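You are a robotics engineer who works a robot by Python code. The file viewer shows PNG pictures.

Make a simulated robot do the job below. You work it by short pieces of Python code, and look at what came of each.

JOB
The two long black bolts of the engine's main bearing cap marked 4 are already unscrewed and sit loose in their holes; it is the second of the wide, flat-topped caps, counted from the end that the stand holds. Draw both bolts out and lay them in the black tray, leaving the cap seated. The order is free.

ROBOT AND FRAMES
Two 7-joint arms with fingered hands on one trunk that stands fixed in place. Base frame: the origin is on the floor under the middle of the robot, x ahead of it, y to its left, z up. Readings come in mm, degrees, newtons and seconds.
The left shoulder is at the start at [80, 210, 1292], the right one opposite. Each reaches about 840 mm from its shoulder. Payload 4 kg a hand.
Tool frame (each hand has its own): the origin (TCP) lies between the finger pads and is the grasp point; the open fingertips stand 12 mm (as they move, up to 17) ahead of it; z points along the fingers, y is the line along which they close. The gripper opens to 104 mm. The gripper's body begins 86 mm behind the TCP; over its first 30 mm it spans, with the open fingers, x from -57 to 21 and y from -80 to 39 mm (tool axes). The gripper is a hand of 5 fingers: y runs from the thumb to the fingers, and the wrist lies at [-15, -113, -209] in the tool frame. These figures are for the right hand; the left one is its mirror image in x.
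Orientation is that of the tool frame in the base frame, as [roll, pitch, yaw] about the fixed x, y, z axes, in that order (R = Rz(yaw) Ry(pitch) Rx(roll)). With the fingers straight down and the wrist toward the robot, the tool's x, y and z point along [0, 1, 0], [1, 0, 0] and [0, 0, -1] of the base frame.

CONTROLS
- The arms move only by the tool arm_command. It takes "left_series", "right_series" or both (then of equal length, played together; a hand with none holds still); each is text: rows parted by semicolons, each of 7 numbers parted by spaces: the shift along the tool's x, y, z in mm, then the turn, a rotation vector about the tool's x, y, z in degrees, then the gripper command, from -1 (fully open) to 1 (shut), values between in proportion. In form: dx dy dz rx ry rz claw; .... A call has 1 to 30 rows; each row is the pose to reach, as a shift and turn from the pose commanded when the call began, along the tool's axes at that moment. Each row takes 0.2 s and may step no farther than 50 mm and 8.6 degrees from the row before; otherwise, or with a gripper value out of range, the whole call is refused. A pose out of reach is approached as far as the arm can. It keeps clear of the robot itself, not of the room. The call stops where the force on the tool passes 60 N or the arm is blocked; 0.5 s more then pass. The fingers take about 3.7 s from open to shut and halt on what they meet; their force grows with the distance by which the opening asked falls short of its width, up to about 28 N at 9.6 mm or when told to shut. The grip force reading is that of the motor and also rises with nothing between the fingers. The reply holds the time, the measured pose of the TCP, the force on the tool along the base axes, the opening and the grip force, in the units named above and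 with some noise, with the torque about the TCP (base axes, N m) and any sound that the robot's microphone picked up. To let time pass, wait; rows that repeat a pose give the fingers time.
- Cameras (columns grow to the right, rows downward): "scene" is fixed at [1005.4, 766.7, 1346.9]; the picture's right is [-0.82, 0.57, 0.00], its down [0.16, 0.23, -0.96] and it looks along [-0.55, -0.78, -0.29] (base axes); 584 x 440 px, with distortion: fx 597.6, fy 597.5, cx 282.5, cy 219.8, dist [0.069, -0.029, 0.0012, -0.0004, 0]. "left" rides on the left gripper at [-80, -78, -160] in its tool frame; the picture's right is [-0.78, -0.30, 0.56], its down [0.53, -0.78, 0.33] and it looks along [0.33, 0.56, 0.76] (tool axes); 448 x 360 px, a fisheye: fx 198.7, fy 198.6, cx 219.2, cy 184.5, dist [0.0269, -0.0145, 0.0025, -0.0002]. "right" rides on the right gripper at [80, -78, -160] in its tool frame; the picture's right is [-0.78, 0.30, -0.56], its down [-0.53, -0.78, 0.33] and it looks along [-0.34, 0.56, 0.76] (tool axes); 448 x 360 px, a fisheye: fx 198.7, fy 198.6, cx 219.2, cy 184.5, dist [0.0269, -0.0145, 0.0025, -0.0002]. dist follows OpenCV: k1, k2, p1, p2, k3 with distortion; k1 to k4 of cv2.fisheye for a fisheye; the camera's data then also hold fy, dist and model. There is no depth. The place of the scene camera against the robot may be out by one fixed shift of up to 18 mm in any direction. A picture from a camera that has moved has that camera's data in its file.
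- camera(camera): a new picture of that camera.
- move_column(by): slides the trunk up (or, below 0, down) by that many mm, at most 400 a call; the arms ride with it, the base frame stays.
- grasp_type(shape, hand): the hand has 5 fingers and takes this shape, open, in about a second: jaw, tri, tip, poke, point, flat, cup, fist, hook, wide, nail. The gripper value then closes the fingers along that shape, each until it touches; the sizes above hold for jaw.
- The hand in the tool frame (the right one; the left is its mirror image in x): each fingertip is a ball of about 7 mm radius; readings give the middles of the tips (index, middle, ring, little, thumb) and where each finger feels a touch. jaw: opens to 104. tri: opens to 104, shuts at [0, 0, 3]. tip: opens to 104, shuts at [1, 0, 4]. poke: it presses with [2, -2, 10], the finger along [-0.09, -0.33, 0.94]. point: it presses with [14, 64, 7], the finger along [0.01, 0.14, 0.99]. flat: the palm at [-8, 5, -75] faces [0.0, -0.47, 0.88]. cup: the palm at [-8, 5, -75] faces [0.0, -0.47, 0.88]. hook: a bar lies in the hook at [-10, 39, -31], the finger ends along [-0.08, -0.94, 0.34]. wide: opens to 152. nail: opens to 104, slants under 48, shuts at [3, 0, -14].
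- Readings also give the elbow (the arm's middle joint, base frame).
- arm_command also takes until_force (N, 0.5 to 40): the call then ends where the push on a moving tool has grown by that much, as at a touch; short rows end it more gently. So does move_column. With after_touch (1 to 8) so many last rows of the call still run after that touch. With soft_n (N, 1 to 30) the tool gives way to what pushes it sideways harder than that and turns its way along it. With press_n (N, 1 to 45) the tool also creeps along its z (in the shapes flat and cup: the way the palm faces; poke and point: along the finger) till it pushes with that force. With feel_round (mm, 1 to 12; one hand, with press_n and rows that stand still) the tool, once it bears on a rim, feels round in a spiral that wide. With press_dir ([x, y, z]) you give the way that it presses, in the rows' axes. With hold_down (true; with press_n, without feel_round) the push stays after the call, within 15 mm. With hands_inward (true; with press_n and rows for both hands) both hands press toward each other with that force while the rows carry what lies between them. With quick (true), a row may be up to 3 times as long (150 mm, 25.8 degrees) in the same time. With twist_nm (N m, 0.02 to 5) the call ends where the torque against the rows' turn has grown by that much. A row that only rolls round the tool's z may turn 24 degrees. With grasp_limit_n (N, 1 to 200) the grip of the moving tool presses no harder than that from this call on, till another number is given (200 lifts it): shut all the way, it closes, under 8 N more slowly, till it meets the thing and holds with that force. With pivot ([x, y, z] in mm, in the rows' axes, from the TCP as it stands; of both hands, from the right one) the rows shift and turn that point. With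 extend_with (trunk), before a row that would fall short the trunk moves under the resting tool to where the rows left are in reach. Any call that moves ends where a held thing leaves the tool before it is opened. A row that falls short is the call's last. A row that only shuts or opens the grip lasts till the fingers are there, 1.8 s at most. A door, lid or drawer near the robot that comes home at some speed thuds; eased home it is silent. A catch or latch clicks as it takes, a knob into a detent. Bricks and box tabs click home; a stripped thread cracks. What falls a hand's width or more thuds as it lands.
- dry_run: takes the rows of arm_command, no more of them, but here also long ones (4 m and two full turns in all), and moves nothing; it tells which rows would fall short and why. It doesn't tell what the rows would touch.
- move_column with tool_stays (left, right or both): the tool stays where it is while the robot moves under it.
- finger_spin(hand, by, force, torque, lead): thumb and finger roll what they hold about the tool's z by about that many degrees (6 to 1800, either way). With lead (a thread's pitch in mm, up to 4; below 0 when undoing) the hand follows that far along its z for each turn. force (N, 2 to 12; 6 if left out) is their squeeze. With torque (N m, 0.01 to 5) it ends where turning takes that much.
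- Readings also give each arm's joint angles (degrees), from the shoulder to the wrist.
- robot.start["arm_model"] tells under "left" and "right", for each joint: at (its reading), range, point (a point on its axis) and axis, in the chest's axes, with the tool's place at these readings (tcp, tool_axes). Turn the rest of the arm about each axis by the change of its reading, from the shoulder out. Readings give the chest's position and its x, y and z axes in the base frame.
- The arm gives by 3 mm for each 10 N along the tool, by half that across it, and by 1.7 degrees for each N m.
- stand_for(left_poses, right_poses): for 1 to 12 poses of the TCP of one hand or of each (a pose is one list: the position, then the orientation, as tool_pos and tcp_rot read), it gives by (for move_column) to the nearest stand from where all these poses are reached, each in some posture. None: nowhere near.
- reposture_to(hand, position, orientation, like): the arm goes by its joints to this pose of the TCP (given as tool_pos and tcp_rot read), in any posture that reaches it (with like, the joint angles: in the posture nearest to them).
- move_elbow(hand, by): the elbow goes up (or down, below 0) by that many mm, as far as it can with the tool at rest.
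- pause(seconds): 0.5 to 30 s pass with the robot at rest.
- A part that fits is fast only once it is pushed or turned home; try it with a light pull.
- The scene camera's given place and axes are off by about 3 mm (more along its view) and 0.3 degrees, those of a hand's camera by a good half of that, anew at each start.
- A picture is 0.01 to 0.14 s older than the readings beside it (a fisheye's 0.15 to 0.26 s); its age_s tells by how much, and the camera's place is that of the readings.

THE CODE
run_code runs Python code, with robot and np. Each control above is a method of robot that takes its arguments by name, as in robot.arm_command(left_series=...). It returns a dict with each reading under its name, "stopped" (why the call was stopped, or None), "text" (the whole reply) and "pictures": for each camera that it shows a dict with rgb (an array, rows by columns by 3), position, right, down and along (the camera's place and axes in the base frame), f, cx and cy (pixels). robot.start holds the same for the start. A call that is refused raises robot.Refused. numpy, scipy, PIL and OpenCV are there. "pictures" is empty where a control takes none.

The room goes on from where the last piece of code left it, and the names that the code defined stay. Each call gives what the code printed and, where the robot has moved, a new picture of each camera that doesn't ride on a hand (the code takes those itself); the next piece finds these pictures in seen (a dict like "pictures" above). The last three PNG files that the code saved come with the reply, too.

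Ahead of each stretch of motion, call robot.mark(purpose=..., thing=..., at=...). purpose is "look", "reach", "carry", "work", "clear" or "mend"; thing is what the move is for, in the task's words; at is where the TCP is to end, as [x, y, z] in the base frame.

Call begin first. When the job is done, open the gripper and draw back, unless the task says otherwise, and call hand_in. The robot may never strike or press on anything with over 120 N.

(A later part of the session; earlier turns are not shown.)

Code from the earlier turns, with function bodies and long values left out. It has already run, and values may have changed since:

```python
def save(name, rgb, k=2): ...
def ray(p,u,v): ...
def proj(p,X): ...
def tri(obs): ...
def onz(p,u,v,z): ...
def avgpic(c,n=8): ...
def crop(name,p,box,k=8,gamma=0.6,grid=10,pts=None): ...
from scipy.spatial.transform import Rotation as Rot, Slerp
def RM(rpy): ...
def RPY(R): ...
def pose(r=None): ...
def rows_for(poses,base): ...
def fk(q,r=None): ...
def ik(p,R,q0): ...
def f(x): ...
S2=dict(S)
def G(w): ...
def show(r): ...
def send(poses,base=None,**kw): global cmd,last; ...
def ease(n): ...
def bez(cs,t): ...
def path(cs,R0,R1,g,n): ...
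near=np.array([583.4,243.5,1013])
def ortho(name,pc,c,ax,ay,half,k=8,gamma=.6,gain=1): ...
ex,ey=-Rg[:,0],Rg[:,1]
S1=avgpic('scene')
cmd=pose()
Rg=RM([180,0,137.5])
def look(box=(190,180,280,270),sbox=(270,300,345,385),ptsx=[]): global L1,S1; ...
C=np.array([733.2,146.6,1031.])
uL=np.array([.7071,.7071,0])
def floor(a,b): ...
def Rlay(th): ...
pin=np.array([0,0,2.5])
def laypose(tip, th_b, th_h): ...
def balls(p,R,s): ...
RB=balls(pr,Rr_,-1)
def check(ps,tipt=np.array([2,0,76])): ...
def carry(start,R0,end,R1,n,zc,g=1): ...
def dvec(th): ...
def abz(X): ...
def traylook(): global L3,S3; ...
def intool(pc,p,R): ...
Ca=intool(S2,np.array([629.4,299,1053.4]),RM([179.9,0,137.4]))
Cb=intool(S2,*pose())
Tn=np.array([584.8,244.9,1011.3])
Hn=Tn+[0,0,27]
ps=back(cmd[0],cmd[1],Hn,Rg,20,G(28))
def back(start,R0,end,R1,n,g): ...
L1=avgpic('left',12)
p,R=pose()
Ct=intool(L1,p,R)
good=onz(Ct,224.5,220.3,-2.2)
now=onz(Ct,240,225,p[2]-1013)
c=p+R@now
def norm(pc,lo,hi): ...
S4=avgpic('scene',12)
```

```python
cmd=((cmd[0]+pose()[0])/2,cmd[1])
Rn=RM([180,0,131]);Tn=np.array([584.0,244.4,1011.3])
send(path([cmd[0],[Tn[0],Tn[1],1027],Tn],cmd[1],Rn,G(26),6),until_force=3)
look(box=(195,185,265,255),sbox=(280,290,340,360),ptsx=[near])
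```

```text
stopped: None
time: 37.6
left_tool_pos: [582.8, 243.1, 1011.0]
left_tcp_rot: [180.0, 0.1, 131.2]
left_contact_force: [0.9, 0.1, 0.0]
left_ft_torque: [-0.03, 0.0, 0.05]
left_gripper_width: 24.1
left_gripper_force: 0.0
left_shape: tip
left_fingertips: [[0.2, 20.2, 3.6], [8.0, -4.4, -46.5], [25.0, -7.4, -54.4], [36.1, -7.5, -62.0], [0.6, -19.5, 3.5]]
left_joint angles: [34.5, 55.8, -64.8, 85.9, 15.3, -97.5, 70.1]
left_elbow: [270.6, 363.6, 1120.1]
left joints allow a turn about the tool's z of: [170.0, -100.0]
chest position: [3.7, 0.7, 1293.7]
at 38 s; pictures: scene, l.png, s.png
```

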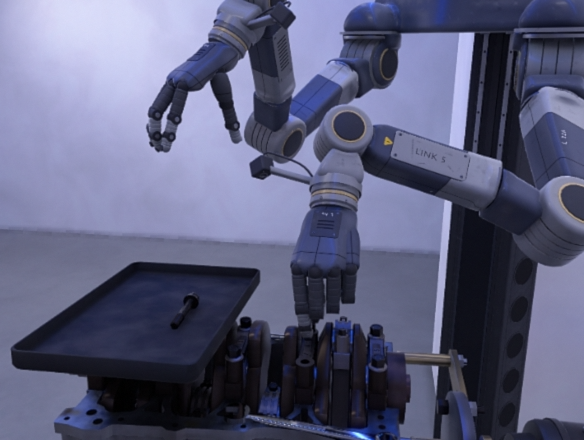

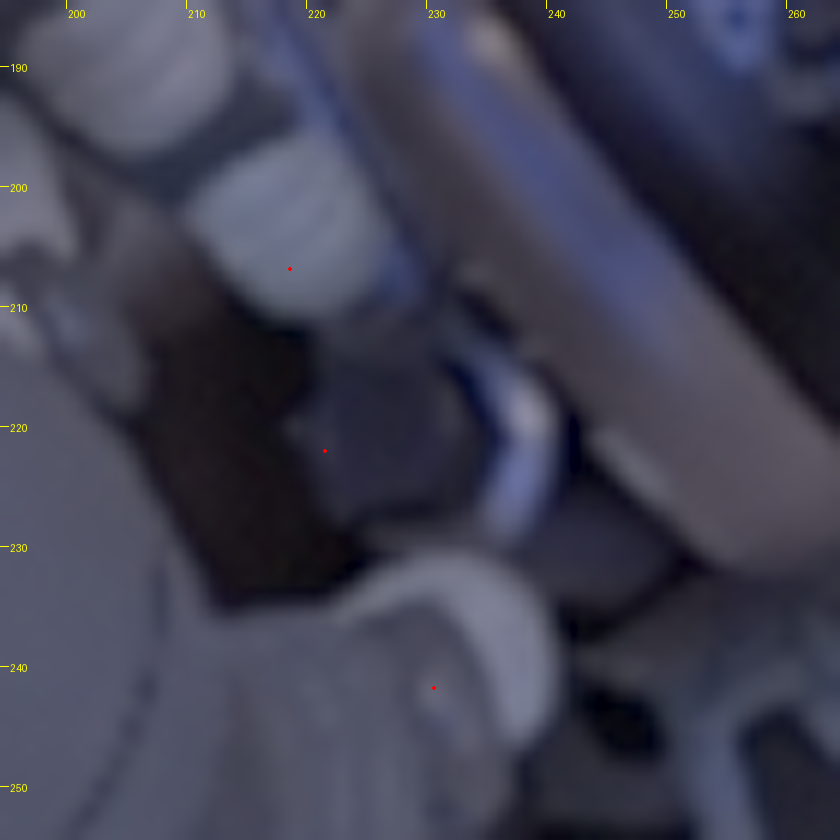

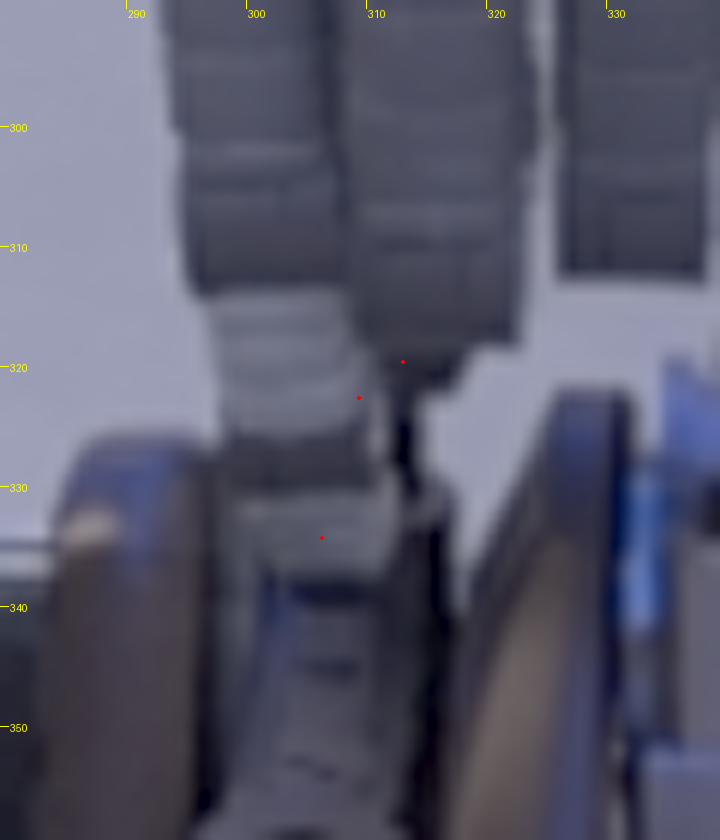

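```python
p1=cmd[0]-Rn[:,0]*0.8+Rn[:,1]*0.3
send([(p1,Rn,G(20)),(p1,Rn,1)],grasp_limit_n=24)
look(box=(195,185,265,255),sbox=(280,290,340,360),ptsx=[near])
```

```text
stopped: None
time: 38.9
left_tool_pos: [583.2, 243.3, 1011.1]
left_tcp_rot: [180.0, 0.1, 131.2]
left_contact_force: [0.3, 0.5, -0.1]
left_ft_torque: [0.0, 0.01, -0.03]
left_gripper_width: 16.4
left_gripper_force: 19.7
left_shape: tip
left_fingertips: [[-4.5, 11.2, 3.0], [9.3, -2.3, -53.0], [25.6, -7.3, -60.1], [35.7, -7.4, -66.4], [1.5, -12.2, 2.2]]
left_touch: [[-3.3, 7.0, 3.7], -, -, -, [-0.8, -7.2, 2.2]]
left_joint angles: [34.4, 55.9, -64.7, 85.7, 15.3, -97.4, 70.1]
left_elbow: [272.8, 362.6, 1115.3]
left joints allow a turn about the tool's z of: [160.0, -100.0]
chest position: [3.5, 0.8, 1293.7]
at 39 s; pictures: scene, l.png, s.png
```

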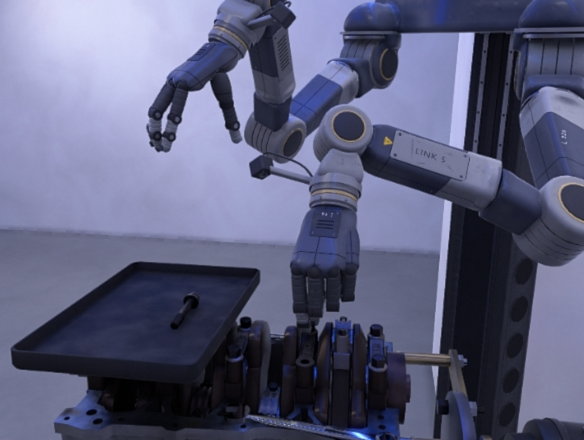

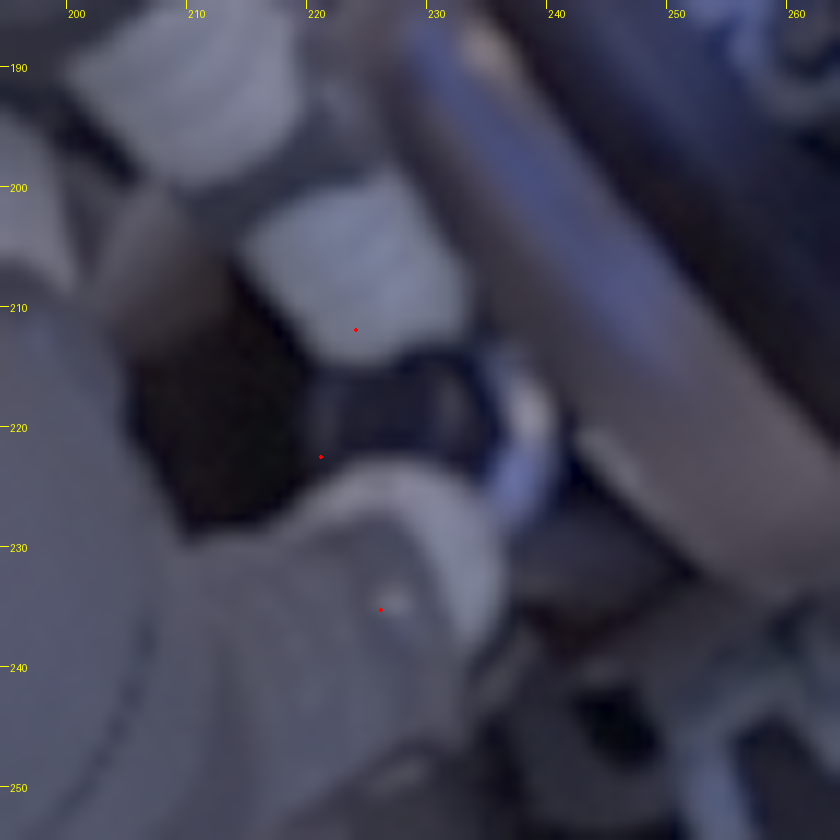

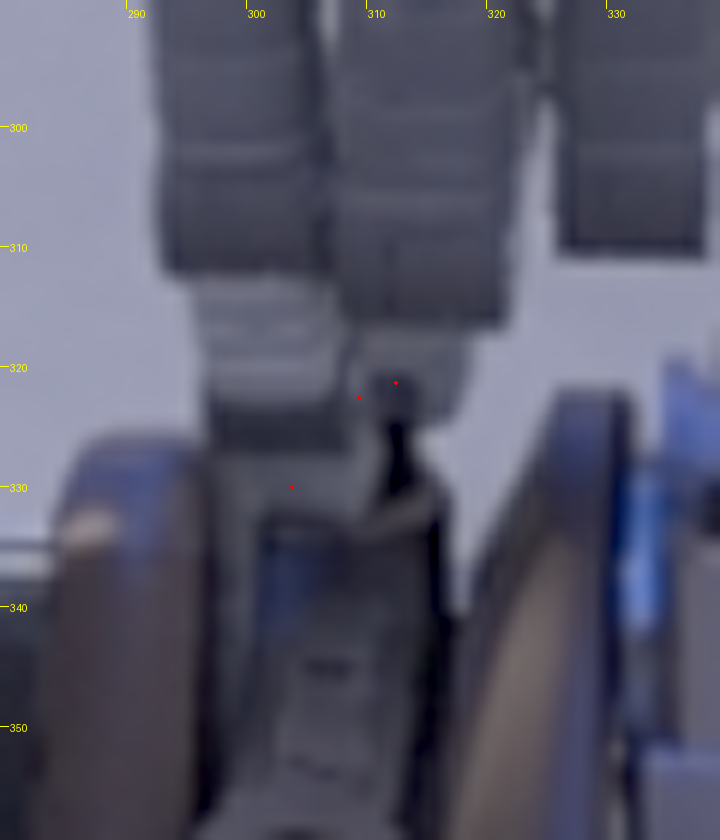

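```python
p2=cmd[0]+np.array([0,0,54.0])
robot.mark(purpose='work',thing='draw the near long black bolt out of cap 4',at=[round(float(x)) for x in p2+[0,0,22]])
send(path([cmd[0],p2],Rn,Rn,1,8),until_force=12)
look(box=(190,175,290,275),sbox=(265,235,355,345),ptsx=[near])
```

```text
stopped: None
time: 41.7
left_tool_pos: [585.6, 241.9, 1066.2]
left_tcp_rot: [180.0, 0.1, 131.2]
left_contact_force: [0.7, -0.3, 0.4]
left_ft_torque: [-0.01, -0.02, 0.01]
left_gripper_width: 12.7
left_gripper_force: 24.0
left_shape: tip
left_fingertips: [[-1.2, 9.7, 3.0], [8.9, -2.1, -58.2], [24.9, -4.7, -64.6], [37.4, -6.2, -71.6], [-1.4, -12.3, 2.2]]
left_touch: [[-0.2, 5.6, 2.8], -, -, -, [-0.7, -8.3, 2.2]]
left_joint angles: [32.4, 61.9, -60.6, 87.0, 19.4, -103.6, 68.4]
left_elbow: [293.5, 364.9, 1141.7]
left joints allow a turn about the tool's z of: [170.0, -100.0]
chest position: [4.3, 1.0, 1291.5]
at 42 s; pictures: scene, l.png, s.png
```

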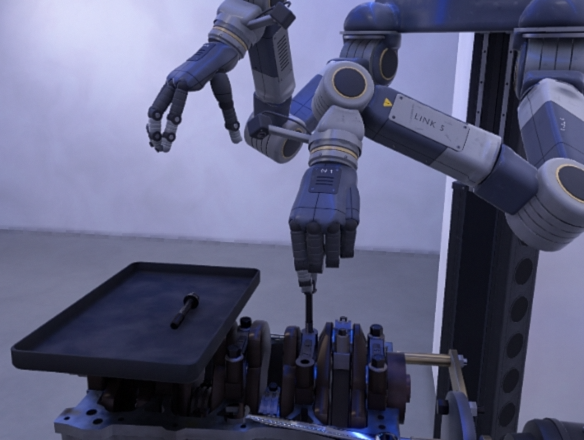

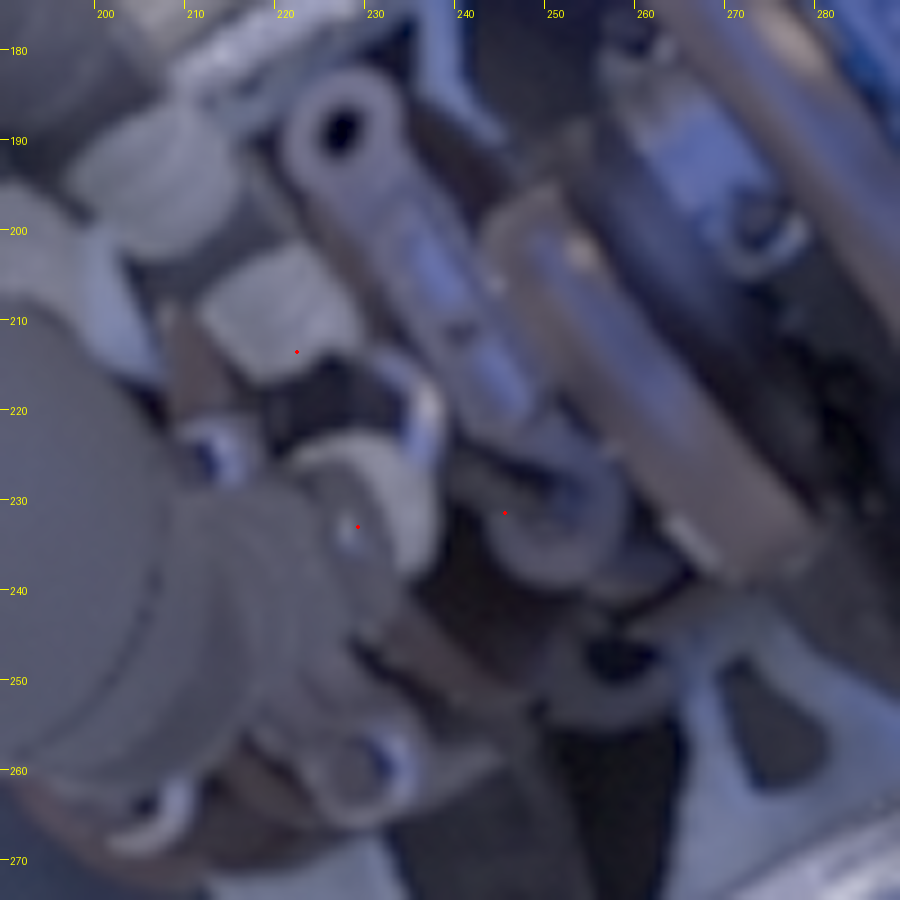

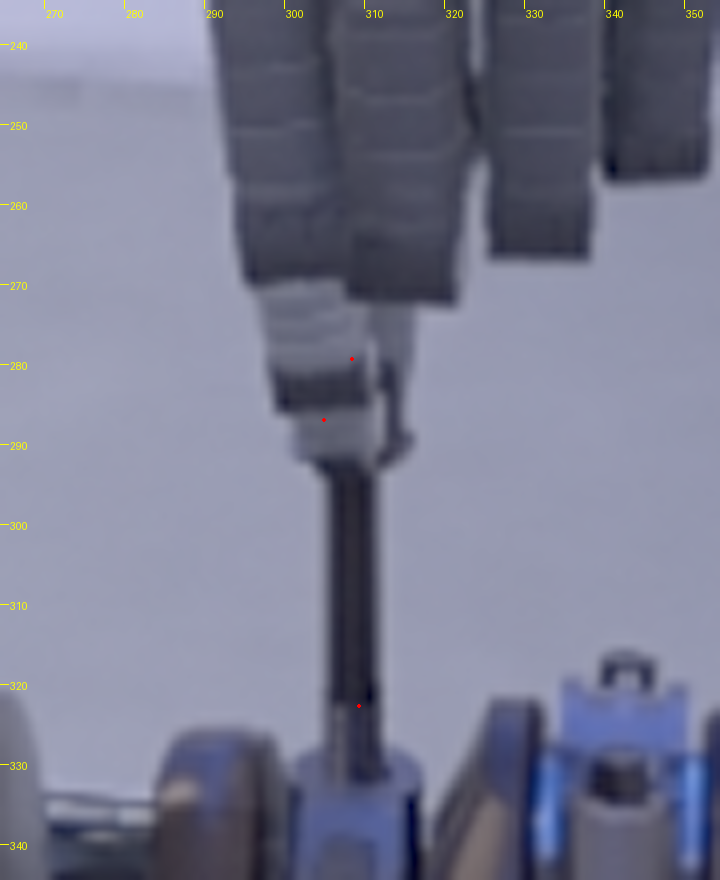

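```python
C[2]=1027.5;slope=0.061
tip2=floor(18,14)+[0,0,3]
e2,R2=laypose(tip2+[0,0,10],40,40)
def carry2(start,R0,end,R1,n,g=1):
    cs=[start,start+[0,0,30],start+[0,0,60],start+[4,4,85],np.r_[(start[:2]*.5+end[:2]*.5)+uL[:2]*50,1150],np.r_[end[:2]+uL[:2]*22,1135],end]
    sl=Slerp([0,1],Rot.from_matrix([R0,R1]));out=[]
    for i,t in enumerate(ease(n)):
        s=np.clip(((i+1)/n-0.22)/0.78,0,1);s=s*s*(3-2*s)
        out.append((bez(cs,t),sl(s).as_matrix(),g))
    return out
ps=carry2(cmd[0],cmd[1],e2,R2,25)
check(ps,np.array([-2,0,74]))
print(robot.dry_run(left_series=rows_for(ps+[(*laypose(tip2,a,40),1) for a in (40,55,70,88)],cmd))['text'])
```

```text
[ 585.  244. 1066.] tip [586. 242. 992.] a,b -36 -172 q [  33.   62.  -60.   87.   20. -103.   68.] 0.0 clear 67
[ 585.  244. 1069.] tip [586. 242. 995.] a,b -36 -172 q [  33.   63.  -60.   87.   20. -104.   68.] 0.0 clear 65
[ 585.  244. 1072.] tip [586. 242. 998.] a,b -36 -172 q [  32.   63.  -60.   87.   20. -104.   67.] 0.0 clear 63
[ 585.  244. 1078.] tip [ 586.  242. 1004.] a,b -36 -172 q [  32.   64.  -59.   87.   21. -105.   67.] 0.0 clear 60
[ 585.  244. 1084.] tip [ 586.  243. 1010.] a,b -36 -172 q [  32.   64.  -59.   87.   21. -105.   67.] 0.0 clear 57
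[ 585.  244. 1091.] tip [ 587.  243. 1017.] a,b -36 -171 q [  32.   65.  -58.   86.   22. -106.   67.] 0.0 clear 54
[ 587.  244. 1099.] tip [ 588.  243. 1025.] a,b -34 -171 q [  32.   66.  -58.   86.   22. -106.   65.] 0.0 clear 50
[ 589.  243. 1107.] tip [ 590.  244. 1033.] a,b -32 -170 q [  32.   68.  -58.   86.   23. -106.   63.] 0.0 clear 46
[ 593.  242. 1115.] tip [ 595.  245. 1041.] a,b -28 -168 q [  31.   69.  -59.   86.   23. -105.   60.] 0.0 clear 43
[ 599.  240. 1122.] tip [ 601.  245. 1048.] a,b -23 -163 q [  31.   70.  -59.   86.   24. -103.   57.] 0.0 clear 38
[ 608.  236. 1129.] tip [ 611.  245. 1055.] a,b -17 -156 q [  31.   72.  -60.   85.   25. -101.   52.] 0.0 clear 33
[ 620.  230. 1134.] tip [ 624.  242. 1061.] a,b -10 -145 q [ 30.  73. -61.  83.  25. -98.  48.] 0.0 clear 28
[ 634.  222. 1137.] tip [ 640.  237. 1065.] a,b -2 -130 q [ 29.  75. -62.  81.  26. -94.  43.] 0.0 clear 21
[ 650.  211. 1139.] tip [ 658.  230. 1068.] a,b 6 -113 q [ 27.  76. -63.  78.  27. -90.  37.] 0.0 clear 15
[ 667.  199. 1139.] tip [ 677.  221. 1069.] a,b 13 -93 q [ 25.  77. -65.  75.  27. -85.  32.] 0.0 clear 10
[ 683.  185. 1137.] tip [ 696.  210. 1069.] a,b 19 -72 q [ 23.  78. -66.  72.  28. -80.  26.] 0.0 clear 7
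[ 697.  171. 1134.] tip [ 713.  199. 1067.] a,b 22 -51 q [ 22.  78. -67.  69.  29. -76.  20.] 0.0 clear 7
[ 709.  157. 1129.] tip [ 728.  187. 1064.] a,b 24 -32 q [ 20.  78. -69.  66.  30. -72.  15.] 0.0 clear 9
[ 717.  145. 1124.] tip [ 739.  176. 1060.] a,b 24 -16 q [ 19.  78. -70.  65.  31. -68.  10.] 0.0 clear 13
[ 722.  134. 1118.] tip [ 747.  166. 1055.] a,b 23 -4 q [ 18.  78. -71.  64.  33. -65.   5.] 0.0 clear 18
[ 724.  127. 1112.] tip [ 752.  159. 1051.] a,b 22 4 q [ 18.  78. -72.  63.  34. -62.   0.] 0.0 clear 22
[ 725.  121. 1106.] tip [ 754.  154. 1047.] a,b 20 10 q [ 18.  78. -73.  64.  35. -60.  -3.] 0.0 clear 27
[ 724.  118. 1102.] tip [ 755.  151. 1043.] a,b 18 13 q [ 19.  77. -73.  64.  36. -59.  -6.] 0.0 clear 30
[ 723.  116. 1099.] tip [ 755.  149. 1041.] a,b 17 14 q [ 19.  77. -74.  65.  36. -58.  -8.] 0.0 clear 32
[ 722.  116. 1098.] tip [ 755.  149. 1040.] a,b 17 14 q [ 19.  77. -74.  65.  36. -58.  -9.] 0.0 clear 33
every row is in reach
left fingertips at the last pose, as now bent (base frame): [[713.0, 91.0, 1033.0], [682.0, 78.0, 1086.0], [686.0, 85.0, 1102.0], [689.0, 90.0, 1114.0], [697.0, 107.0, 1034.0]]
at 42 s; pictures: scene
```

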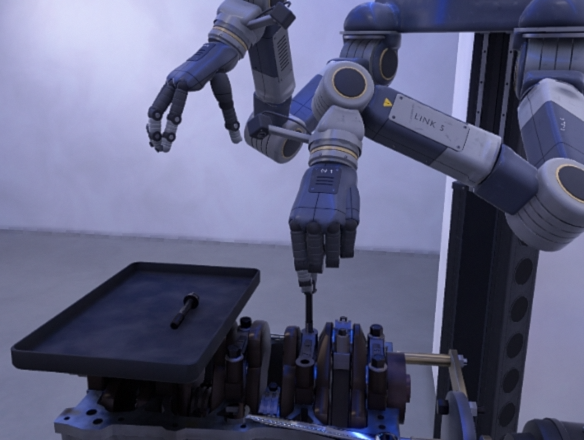

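```python
def carry2(start,R0,end,th,n,g=1,bul=(85,60)):
    cs=[start,start+[0,0,35],start+[0,0,65],start+[12,14,85],np.r_[(start[:2]*.5+end[:2]*.5)+uL[:2]*bul[0],1148],np.r_[end[:2]+uL[:2]*bul[1],1122],end]
    y0=RPY(R0)[2];out=[]
    for i,t in enumerate(ease(n)):
        s=np.clip(((i+1)/n-0.2)/0.7,0,1);s=s*s*(3-2*s)
        R=RM([180,0,y0+(45-y0)*s])@Rot.from_euler('y',th*s,degrees=True).as_matrix()
        out.append((bez(cs,t),R,g))
    return out
tip2=floor(18,13)+[0,0,3]
e2,R2=laypose(tip2+[0,0,10],38,38)
ps=carry2(cmd[0],cmd[1],e2,38,27)
check(ps,np.array([-2,0,74]))
print(max(np.degrees(Rot.from_matrix(a[1].T@b[1]).magnitude()) for a,b in zip(ps,ps[1:])))
print(robot.dry_run(left_series=rows_for(ps+[(*laypose(tip2,a,38),1) for a in (45,65,88)],cmd))['text'])
check([(*laypose(tip2,a,38),1) for a in (45,65,88)])
```

```text
[ 585.  244. 1066.] tip [586. 242. 992.] a,b -36 -172 q [  33.   62.  -60.   87.   20. -103.   68.] 0.0 clear 67
[ 585.  244. 1069.] tip [586. 242. 995.] a,b -36 -172 q [  33.   63.  -60.   87.   20. -104.   68.] 0.0 clear 65
[ 585.  244. 1072.] tip [586. 242. 998.] a,b -36 -172 q [  32.   63.  -60.   87.   20. -104.   67.] 0.0 clear 63
[ 585.  244. 1077.] tip [ 586.  243. 1003.] a,b -36 -172 q [  32.   64.  -59.   87.   21. -105.   67.] 0.0 clear 61
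[ 585.  244. 1084.] tip [ 586.  243. 1010.] a,b -36 -172 q [  32.   64.  -59.   87.   21. -105.   67.] 0.0 clear 57
[ 585.  244. 1090.] tip [ 587.  243. 1016.] a,b -35 -172 q [  32.   65.  -58.   86.   22. -106.   67.] 0.0 clear 54
[ 587.  245. 1098.] tip [ 587.  244. 1024.] a,b -34 -172 q [  32.   66.  -58.   86.   23. -106.   65.] 0.0 clear 52
[ 589.  245. 1105.] tip [ 588.  245. 1031.] a,b -33 -172 q [  32.   68.  -58.   86.   24. -106.   62.] 0.0 clear 49
[ 592.  245. 1113.] tip [ 591.  248. 1039.] a,b -29 -172 q [  32.   69.  -58.   85.   26. -105.   58.] 0.0 clear 48
[ 598.  245. 1120.] tip [ 595.  250. 1046.] a,b -24 -171 q [  31.   71.  -58.   83.   27. -103.   53.] 0.0 clear 47
[ 606.  245. 1126.] tip [ 603.  253. 1052.] a,b -17 -167 q [  31.   73.  -58.   81.   29. -101.   47.] 0.0 clear 46
[ 617.  243. 1131.] tip [ 613.  254. 1058.] a,b -8 -161 q [ 30.  74. -59.  79.  31. -98.  41.] 0.0 clear 44
[ 630.  240. 1134.] tip [ 628.  255. 1062.] a,b 2 -152 q [ 29.  76. -60.  76.  32. -95.  34.] 0.0 clear 43
[ 646.  235. 1137.] tip [ 645.  254. 1065.] a,b 14 -139 q [ 28.  77. -61.  73.  33. -91.  28.] 0.0 clear 42
[ 663.  228. 1137.] tip [ 664.  251. 1067.] a,b 25 -122 q [ 27.  78. -61.  70.  34. -87.  21.] 0.0 clear 41
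[ 680.  219. 1136.] tip [ 685.  245. 1067.] a,b 35 -104 q [ 25.  79. -62.  67.  35. -82.  14.] 0.0 clear 40
[ 697.  208. 1134.] tip [ 705.  237. 1066.] a,b 44 -83 q [ 23.  80. -63.  64.  36. -77.   8.] 0.0 clear 40
[ 711.  195. 1130.] tip [ 724.  226. 1064.] a,b 50 -63 q [ 22.  80. -64.  61.  37. -73.   2.] 0.0 clear 40
[ 723.  182. 1126.] tip [ 740.  214. 1061.] a,b 52 -43 q [ 20.  79. -65.  60.  38. -69.  -4.] 0.0 clear 40
[ 730.  169. 1121.] tip [ 752.  201. 1058.] a,b 51 -25 q [ 20.  79. -66.  59.  38. -65.  -8.] 0.0 clear 40
[ 734.  156. 1116.] tip [ 760.  188. 1055.] a,b 48 -11 q [ 19.  78. -67.  59.  39. -62. -11.] 0.0 clear 40
[ 735.  144. 1112.] tip [ 763.  176. 1051.] a,b 42 0 q [ 19.  77. -68.  60.  39. -60. -13.] 0.0 clear 40
[ 733.  135. 1108.] tip [ 763.  166. 1048.] a,b 35 8 q [ 19.  77. -68.  61.  39. -59. -15.] 0.0 clear 39
[ 730.  127. 1104.] tip [ 761.  159. 1045.] a,b 28 11 q [ 19.  76. -69.  62.  38. -59. -14.] 0.0 clear 37
[ 727.  122. 1102.] tip [ 758.  153. 1042.] a,b 22 13 q [ 19.  76. -69.  63.  37. -59. -13.] 0.0 clear 35
[ 724.  119. 1100.] tip [ 755.  150. 1041.] a,b 18 13 q [ 19.  75. -69.  63.  37. -59. -13.] 0.0 clear 34
[ 723.  118. 1100.] tip [ 754.  149. 1040.] a,b 17 13 q [ 19.  75. -69.  64.  37. -59. -12.] 0.0 clear 33
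7.444090721362354
every row is in reach
left fingertips at the last pose, as now bent (base frame): [[712.0, 92.0, 1033.0], [683.0, 80.0, 1087.0], [687.0, 87.0, 1103.0], [690.0, 93.0, 1115.0], [696.0, 107.0, 1034.0]]
[ 719.  114. 1084.] tip [ 753.  148. 1025.] a,b 15 13 q [ 19.  75. -73.  65.  36. -58.  -9.] 0.0 clear 43
[ 709.  104. 1064.] tip [ 743.  138. 1005.] a,b 0 13 q [ 19.  72. -74.  66.  33. -58.  -6.] 0.0 clear 47
[ 704.   99. 1036.] tip [738. 133. 977.] a,b -6 13 q [ 19.  69. -76.  66.  30. -56.  -4.] 0.0 clear 44
at 42 s; pictures: scene
```

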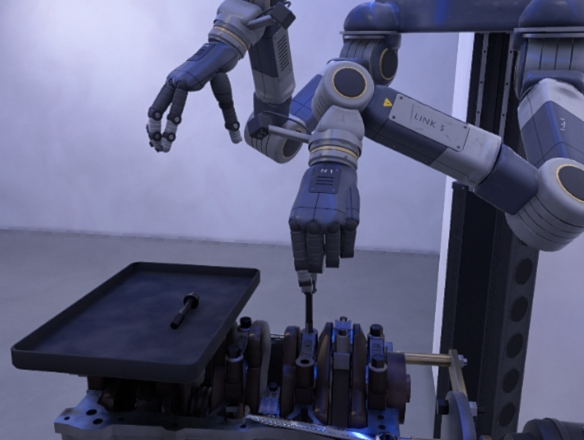

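```python
robot.mark(purpose='carry',thing='near long black bolt to the black tray',at=[704,99,1036])
send(ps)
p,R=pose()
look(box=(180,170,300,290),sbox=(100,220,250,350),ptsx=[p+R@[-2,0,73],tip2])
```

```text
stopped: None
time: 47.4
left_tool_pos: [722.9, 116.7, 1098.4]
left_tcp_rot: [180.0, -38.0, 45.1]
left_contact_force: [0.0, 0.6, -0.2]
left_ft_torque: [-0.01, 0.02, 0.02]
left_gripper_width: 12.6
left_gripper_force: 24.4
left_shape: tip
left_fingertips: [[-1.2, 9.7, 3.0], [8.9, -2.1, -58.2], [24.9, -4.7, -64.6], [37.4, -6.2, -71.6], [0.3, -11.4, 2.4]]
left_touch: [[-0.7, 8.0, 2.7], -, -, -, [-1.0, -6.4, 2.0]]
left_joint angles: [18.8, 75.2, -69.9, 64.8, 36.1, -59.9, -11.1]
left_elbow: [343.2, 322.8, 1210.1]
left joints allow a turn about the tool's z of: [60.0, -50.0]
chest position: [4.7, 0.7, 1291.3]
at 47 s; pictures: scene, l.png, s.png
```

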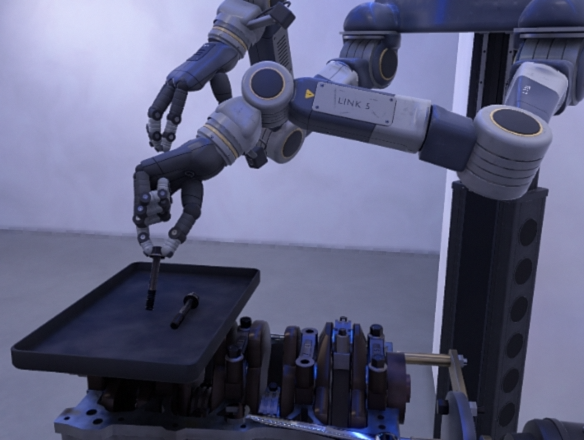

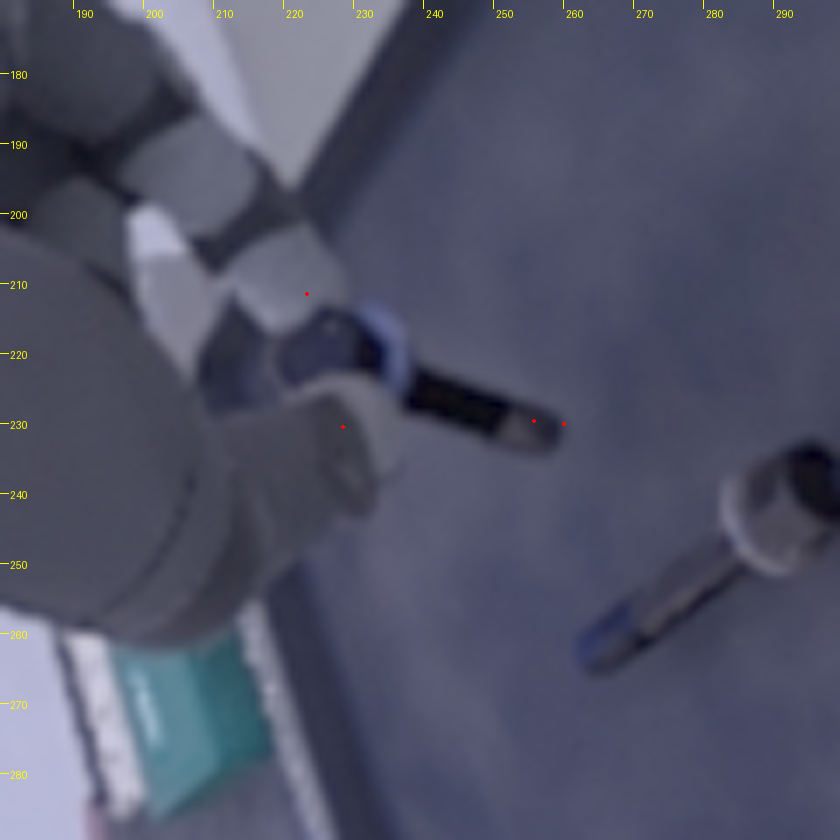

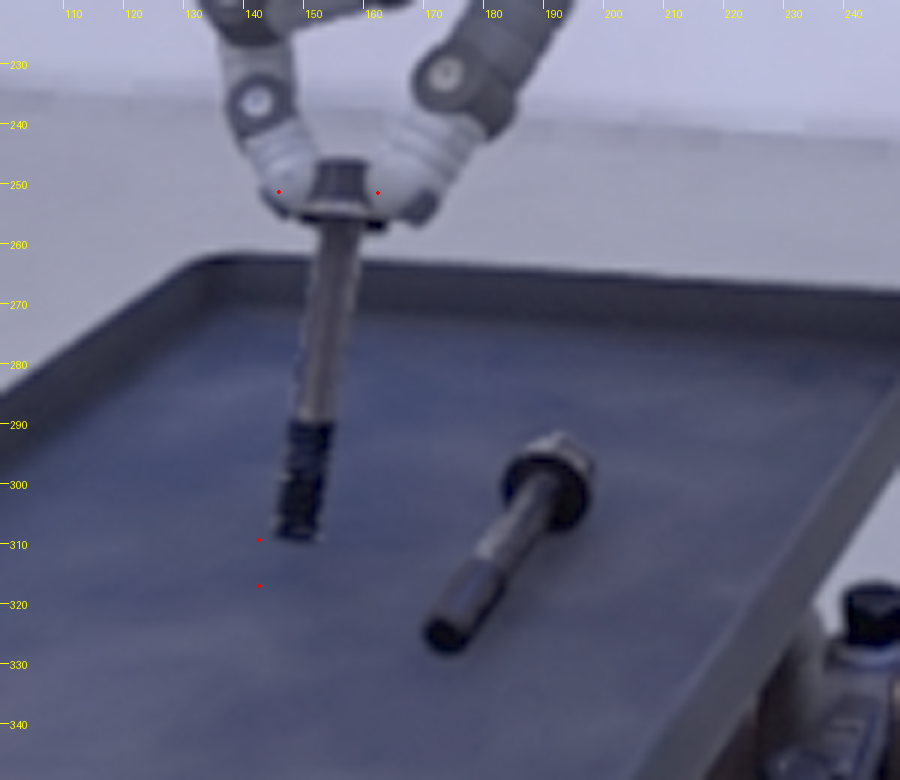

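```python
Xt,e=tri([(S1,149,309.5),(L1,256.3,231.3)]);print('tip',abz(Xt),e)
print('first bolt tip',abz(tri([(S1,173.7,325),(L1,265,262.5)])[0]))
p0,R0=cmd
tipc=p0+R0@pin+dvec(37)*70-np.array([0,0,9.5])
ps=[(p0-np.array([0,0,4.]),R0,1)]+[(tipc-dvec(t)*70-R0@pin,R0,1) for t in np.linspace(37,72,8)]
print(abz(tipc),abz(ps[-1][0]))
send(ps,until_force=3,grasp_limit_n=9)
traylook()
```

```text
tip [  12.5    8.9 1040.2] [2.0, 2.0]
first bolt tip [  33.3  -28.6 1033.1]
[  16.4   13.  1032.1] [ -51.7   13.  1055.7]
stopped: None
time: 50.0
left_tool_pos: [705.3, 100.4, 1055.5]
left_tcp_rot: [180.0, -38.0, 45.1]
left_contact_force: [-0.9, 0.0, 0.0]
left_ft_torque: [-0.03, 0.04, -0.01]
left_gripper_width: 14.0
left_gripper_force: 8.9
left_shape: tip
left_fingertips: [[-0.3, 12.1, 2.9], [8.9, -2.1, -58.2], [24.9, -4.7, -64.6], [37.4, -6.2, -71.6], [-0.6, -13.6, 2.1]]
left_touch: [[-1.0, 7.2, 3.3], -, -, -, [-1.1, -6.9, 3.2]]
left_joint angles: [18.4, 69.9, -72.3, 67.4, 29.7, -58.6, -6.0]
left_elbow: [340.3, 315.1, 1183.8]
left joints allow a turn about the tool's z of: [70.0, -50.0]
chest position: [4.6, 0.5, 1291.3]
at 50 s; pictures: scene, s.png, l.png
```

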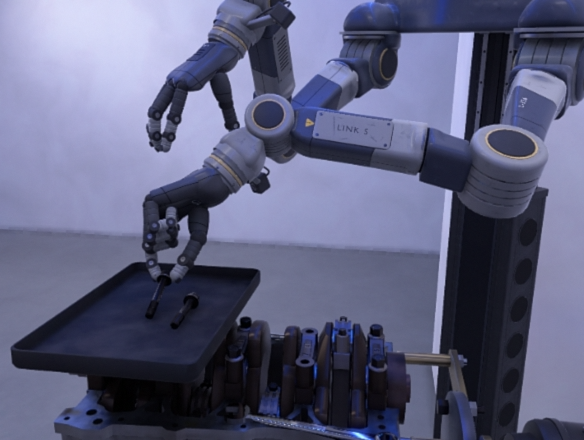

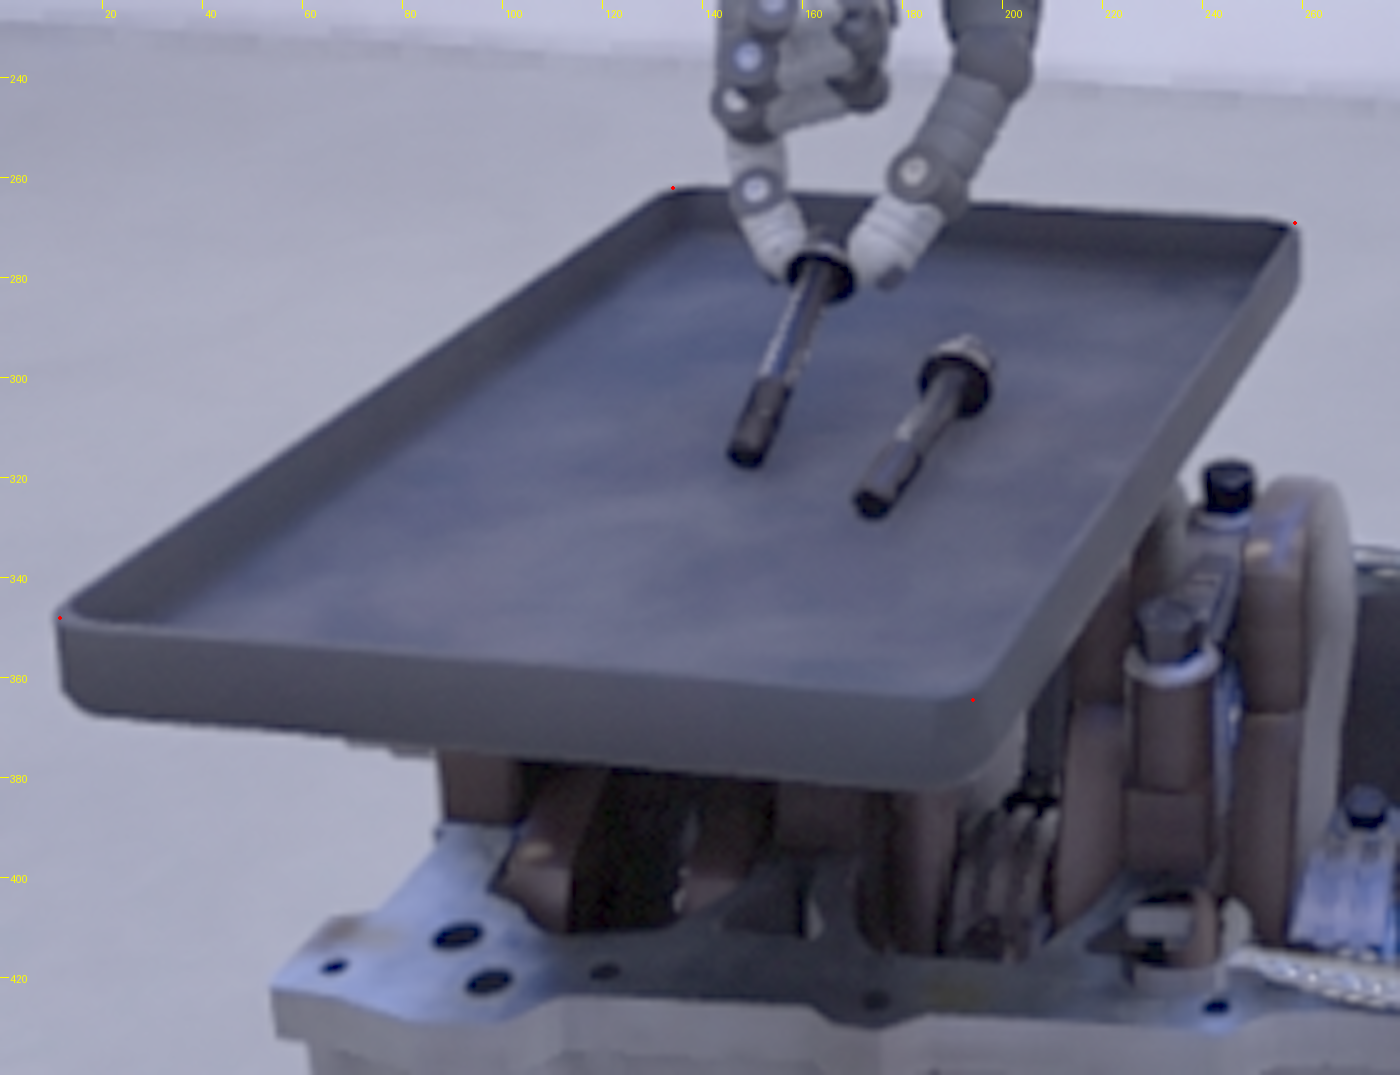

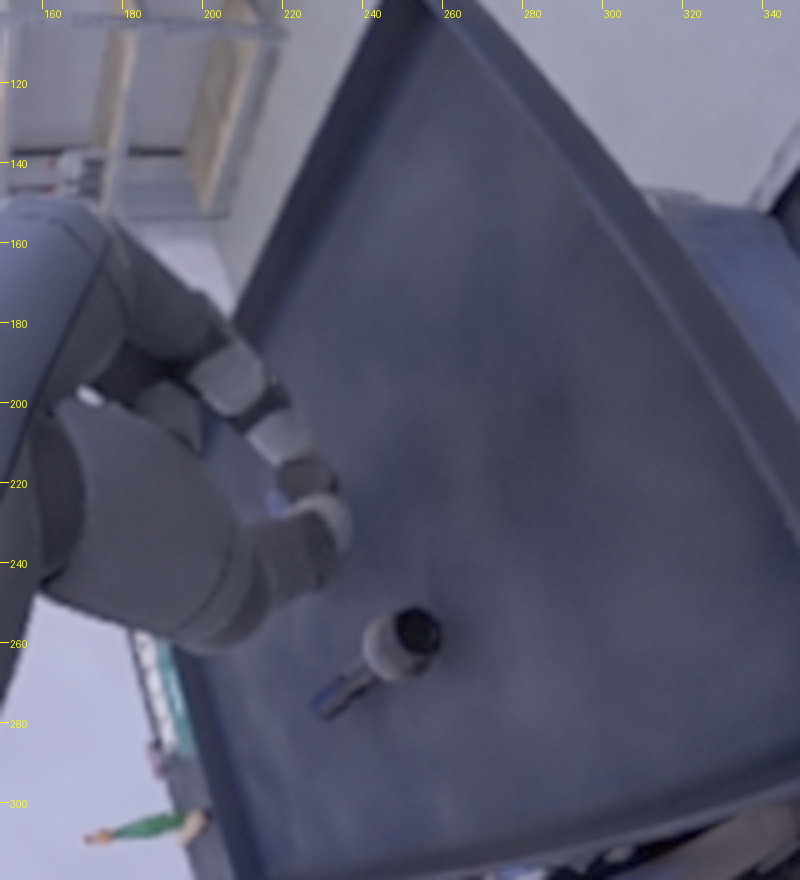

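```python
ps=[(tipc-dvec(72+16.5*t)*70-R0@pin,R0,1) for t in ease(5)]
print(abz(ps[-1][0]))
send(ps,until_force=2)
traylook()
```

```text
[ -55.1   13.  1035.9]
stopped: None
time: 51.3
left_tool_pos: [703.9, 96.3, 1036.4]
left_tcp_rot: [180.0, -38.0, 45.1]
left_contact_force: [-0.7, -0.4, -0.1]
left_ft_torque: [0.02, -0.03, -0.04]
left_gripper_width: 14.3
left_gripper_force: 9.1
left_shape: tip
left_fingertips: [[-0.3, 12.1, 2.9], [8.9, -2.1, -58.2], [24.9, -4.7, -64.6], [37.4, -6.2, -71.6], [-0.6, -12.6, 1.6]]
left_touch: [[-1.3, 7.2, 2.8], -, -, -, [-0.6, -7.3, 3.8]]
left_joint angles: [18.2, 68.5, -74.3, 66.9, 28.2, -56.7, -3.9]
left_elbow: [336.4, 314.2, 1177.2]
left joints allow a turn about the tool's z of: [70.0, -110.0]
chest position: [4.5, 0.6, 1291.1]
at 51 s; pictures: scene, s.png, l.png
```

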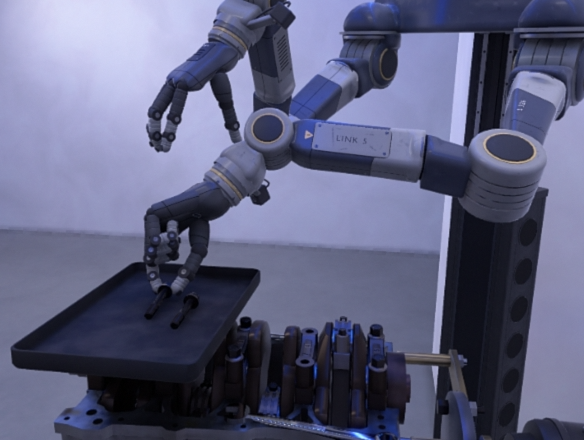

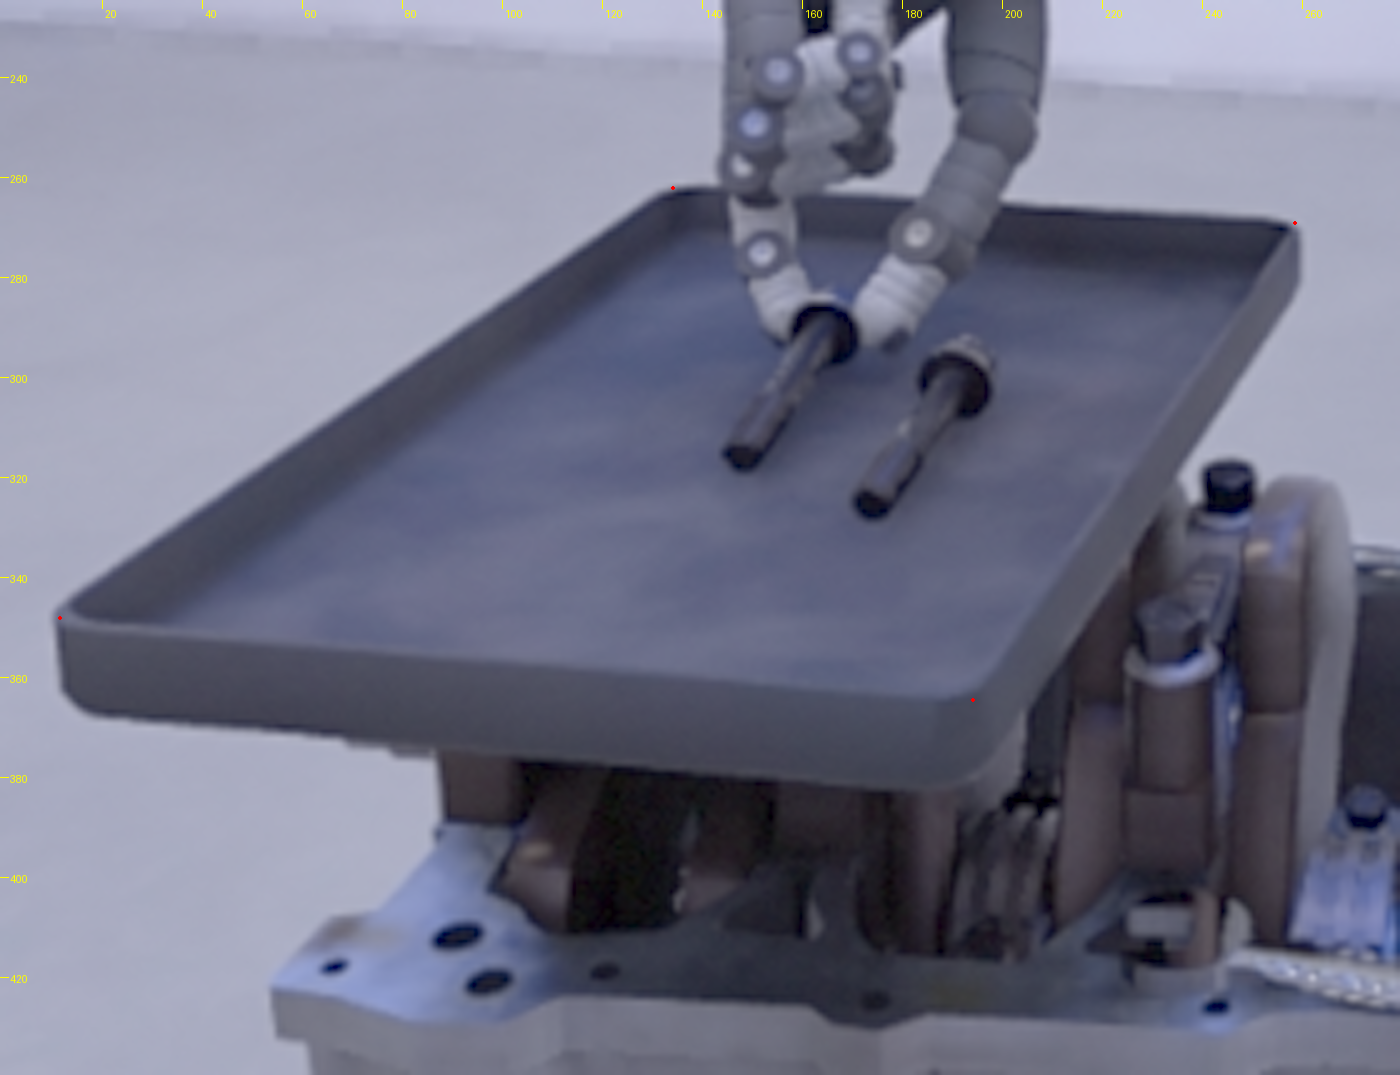

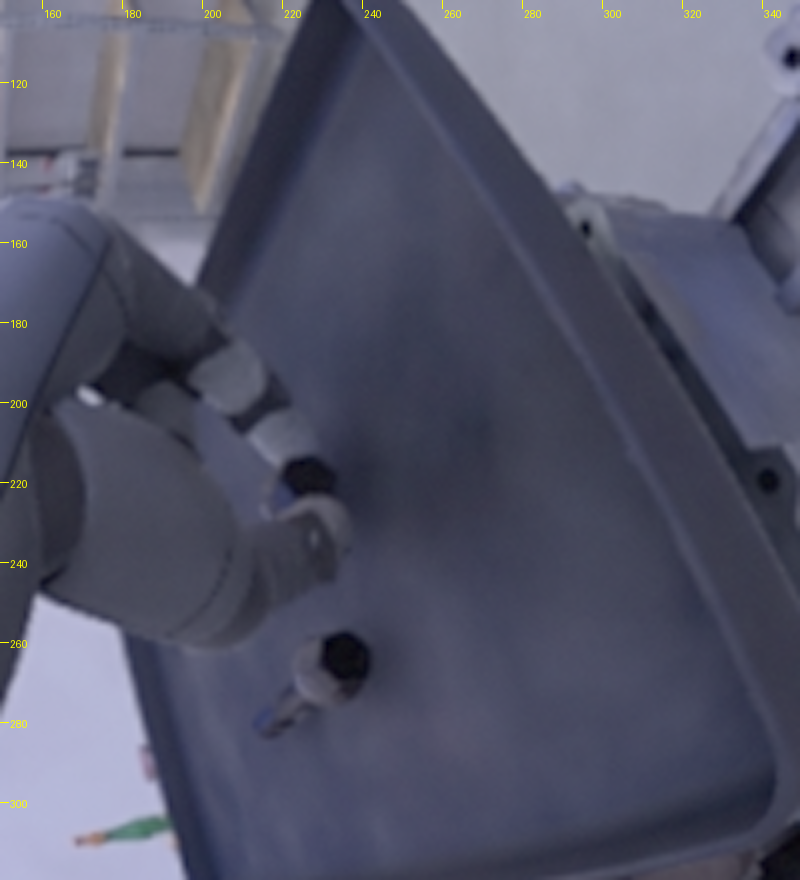

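```python
p0,R0=cmd
E=np.array([630,300,1170.])
pp=path([p0,p0+[-3,-3,45],p0+[5,15,75],[700,230,1140],E],R0,RM([180,-15,65]),G(27),14)
pp=[(a,b,G(27) if a[2]<p0[2]+24 else -1) for a,b,g in pp]
cl=min(np.linalg.norm(a-b)-r-s for p_,R_,g in pp for a,r in balls(p_,R_,1) for b,s in RB);print('clear',cl)
t=robot.dry_run(left_series=rows_for(pp,cmd))['text'];print(t)
if cl>25 and t.startswith('every'):
    robot.mark(purpose='clear',thing='let go of the near long black bolt in the black tray and draw back',at=[630,300,1170])
    send([(p0,R0,G(27))]+pp)
    traylook()
```

```text
clear 28.49131379592444
every row is in reach
left fingertips at the last pose, as now bent (base frame): [[641.0, 295.0, 1166.0], [626.0, 295.0, 1228.0], [630.0, 308.0, 1239.0], [632.0, 318.0, 1248.0], [619.0, 306.0, 1168.0]]
stopped: None
time: 55.6
left_tool_pos: [631.7, 299.2, 1171.8]
left_tcp_rot: [179.7, -14.9, 65.0]
left_contact_force: [-0.3, -0.1, 0.5]
left_ft_torque: [-0.02, 0.02, 0.0]
left_gripper_width: 96.9
left_gripper_force: 0.0
left_shape: tip
left_fingertips: [[0.4, 58.3, 2.1], [8.9, -3.9, -46.5], [24.7, -6.8, -55.6], [37.1, -8.7, -61.9], [0.7, -60.3, 2.2]]
left_joint angles: [43.4, 77.4, -52.9, 76.3, 55.7, -82.5, -10.6]
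left_elbow: [280.6, 419.9, 1214.9]
left joints allow a turn about the tool's z of: [80.0, -150.0]
chest position: [4.3, 1.4, 1291.8]
at 58 s; pictures: scene, s.png, l.png
```

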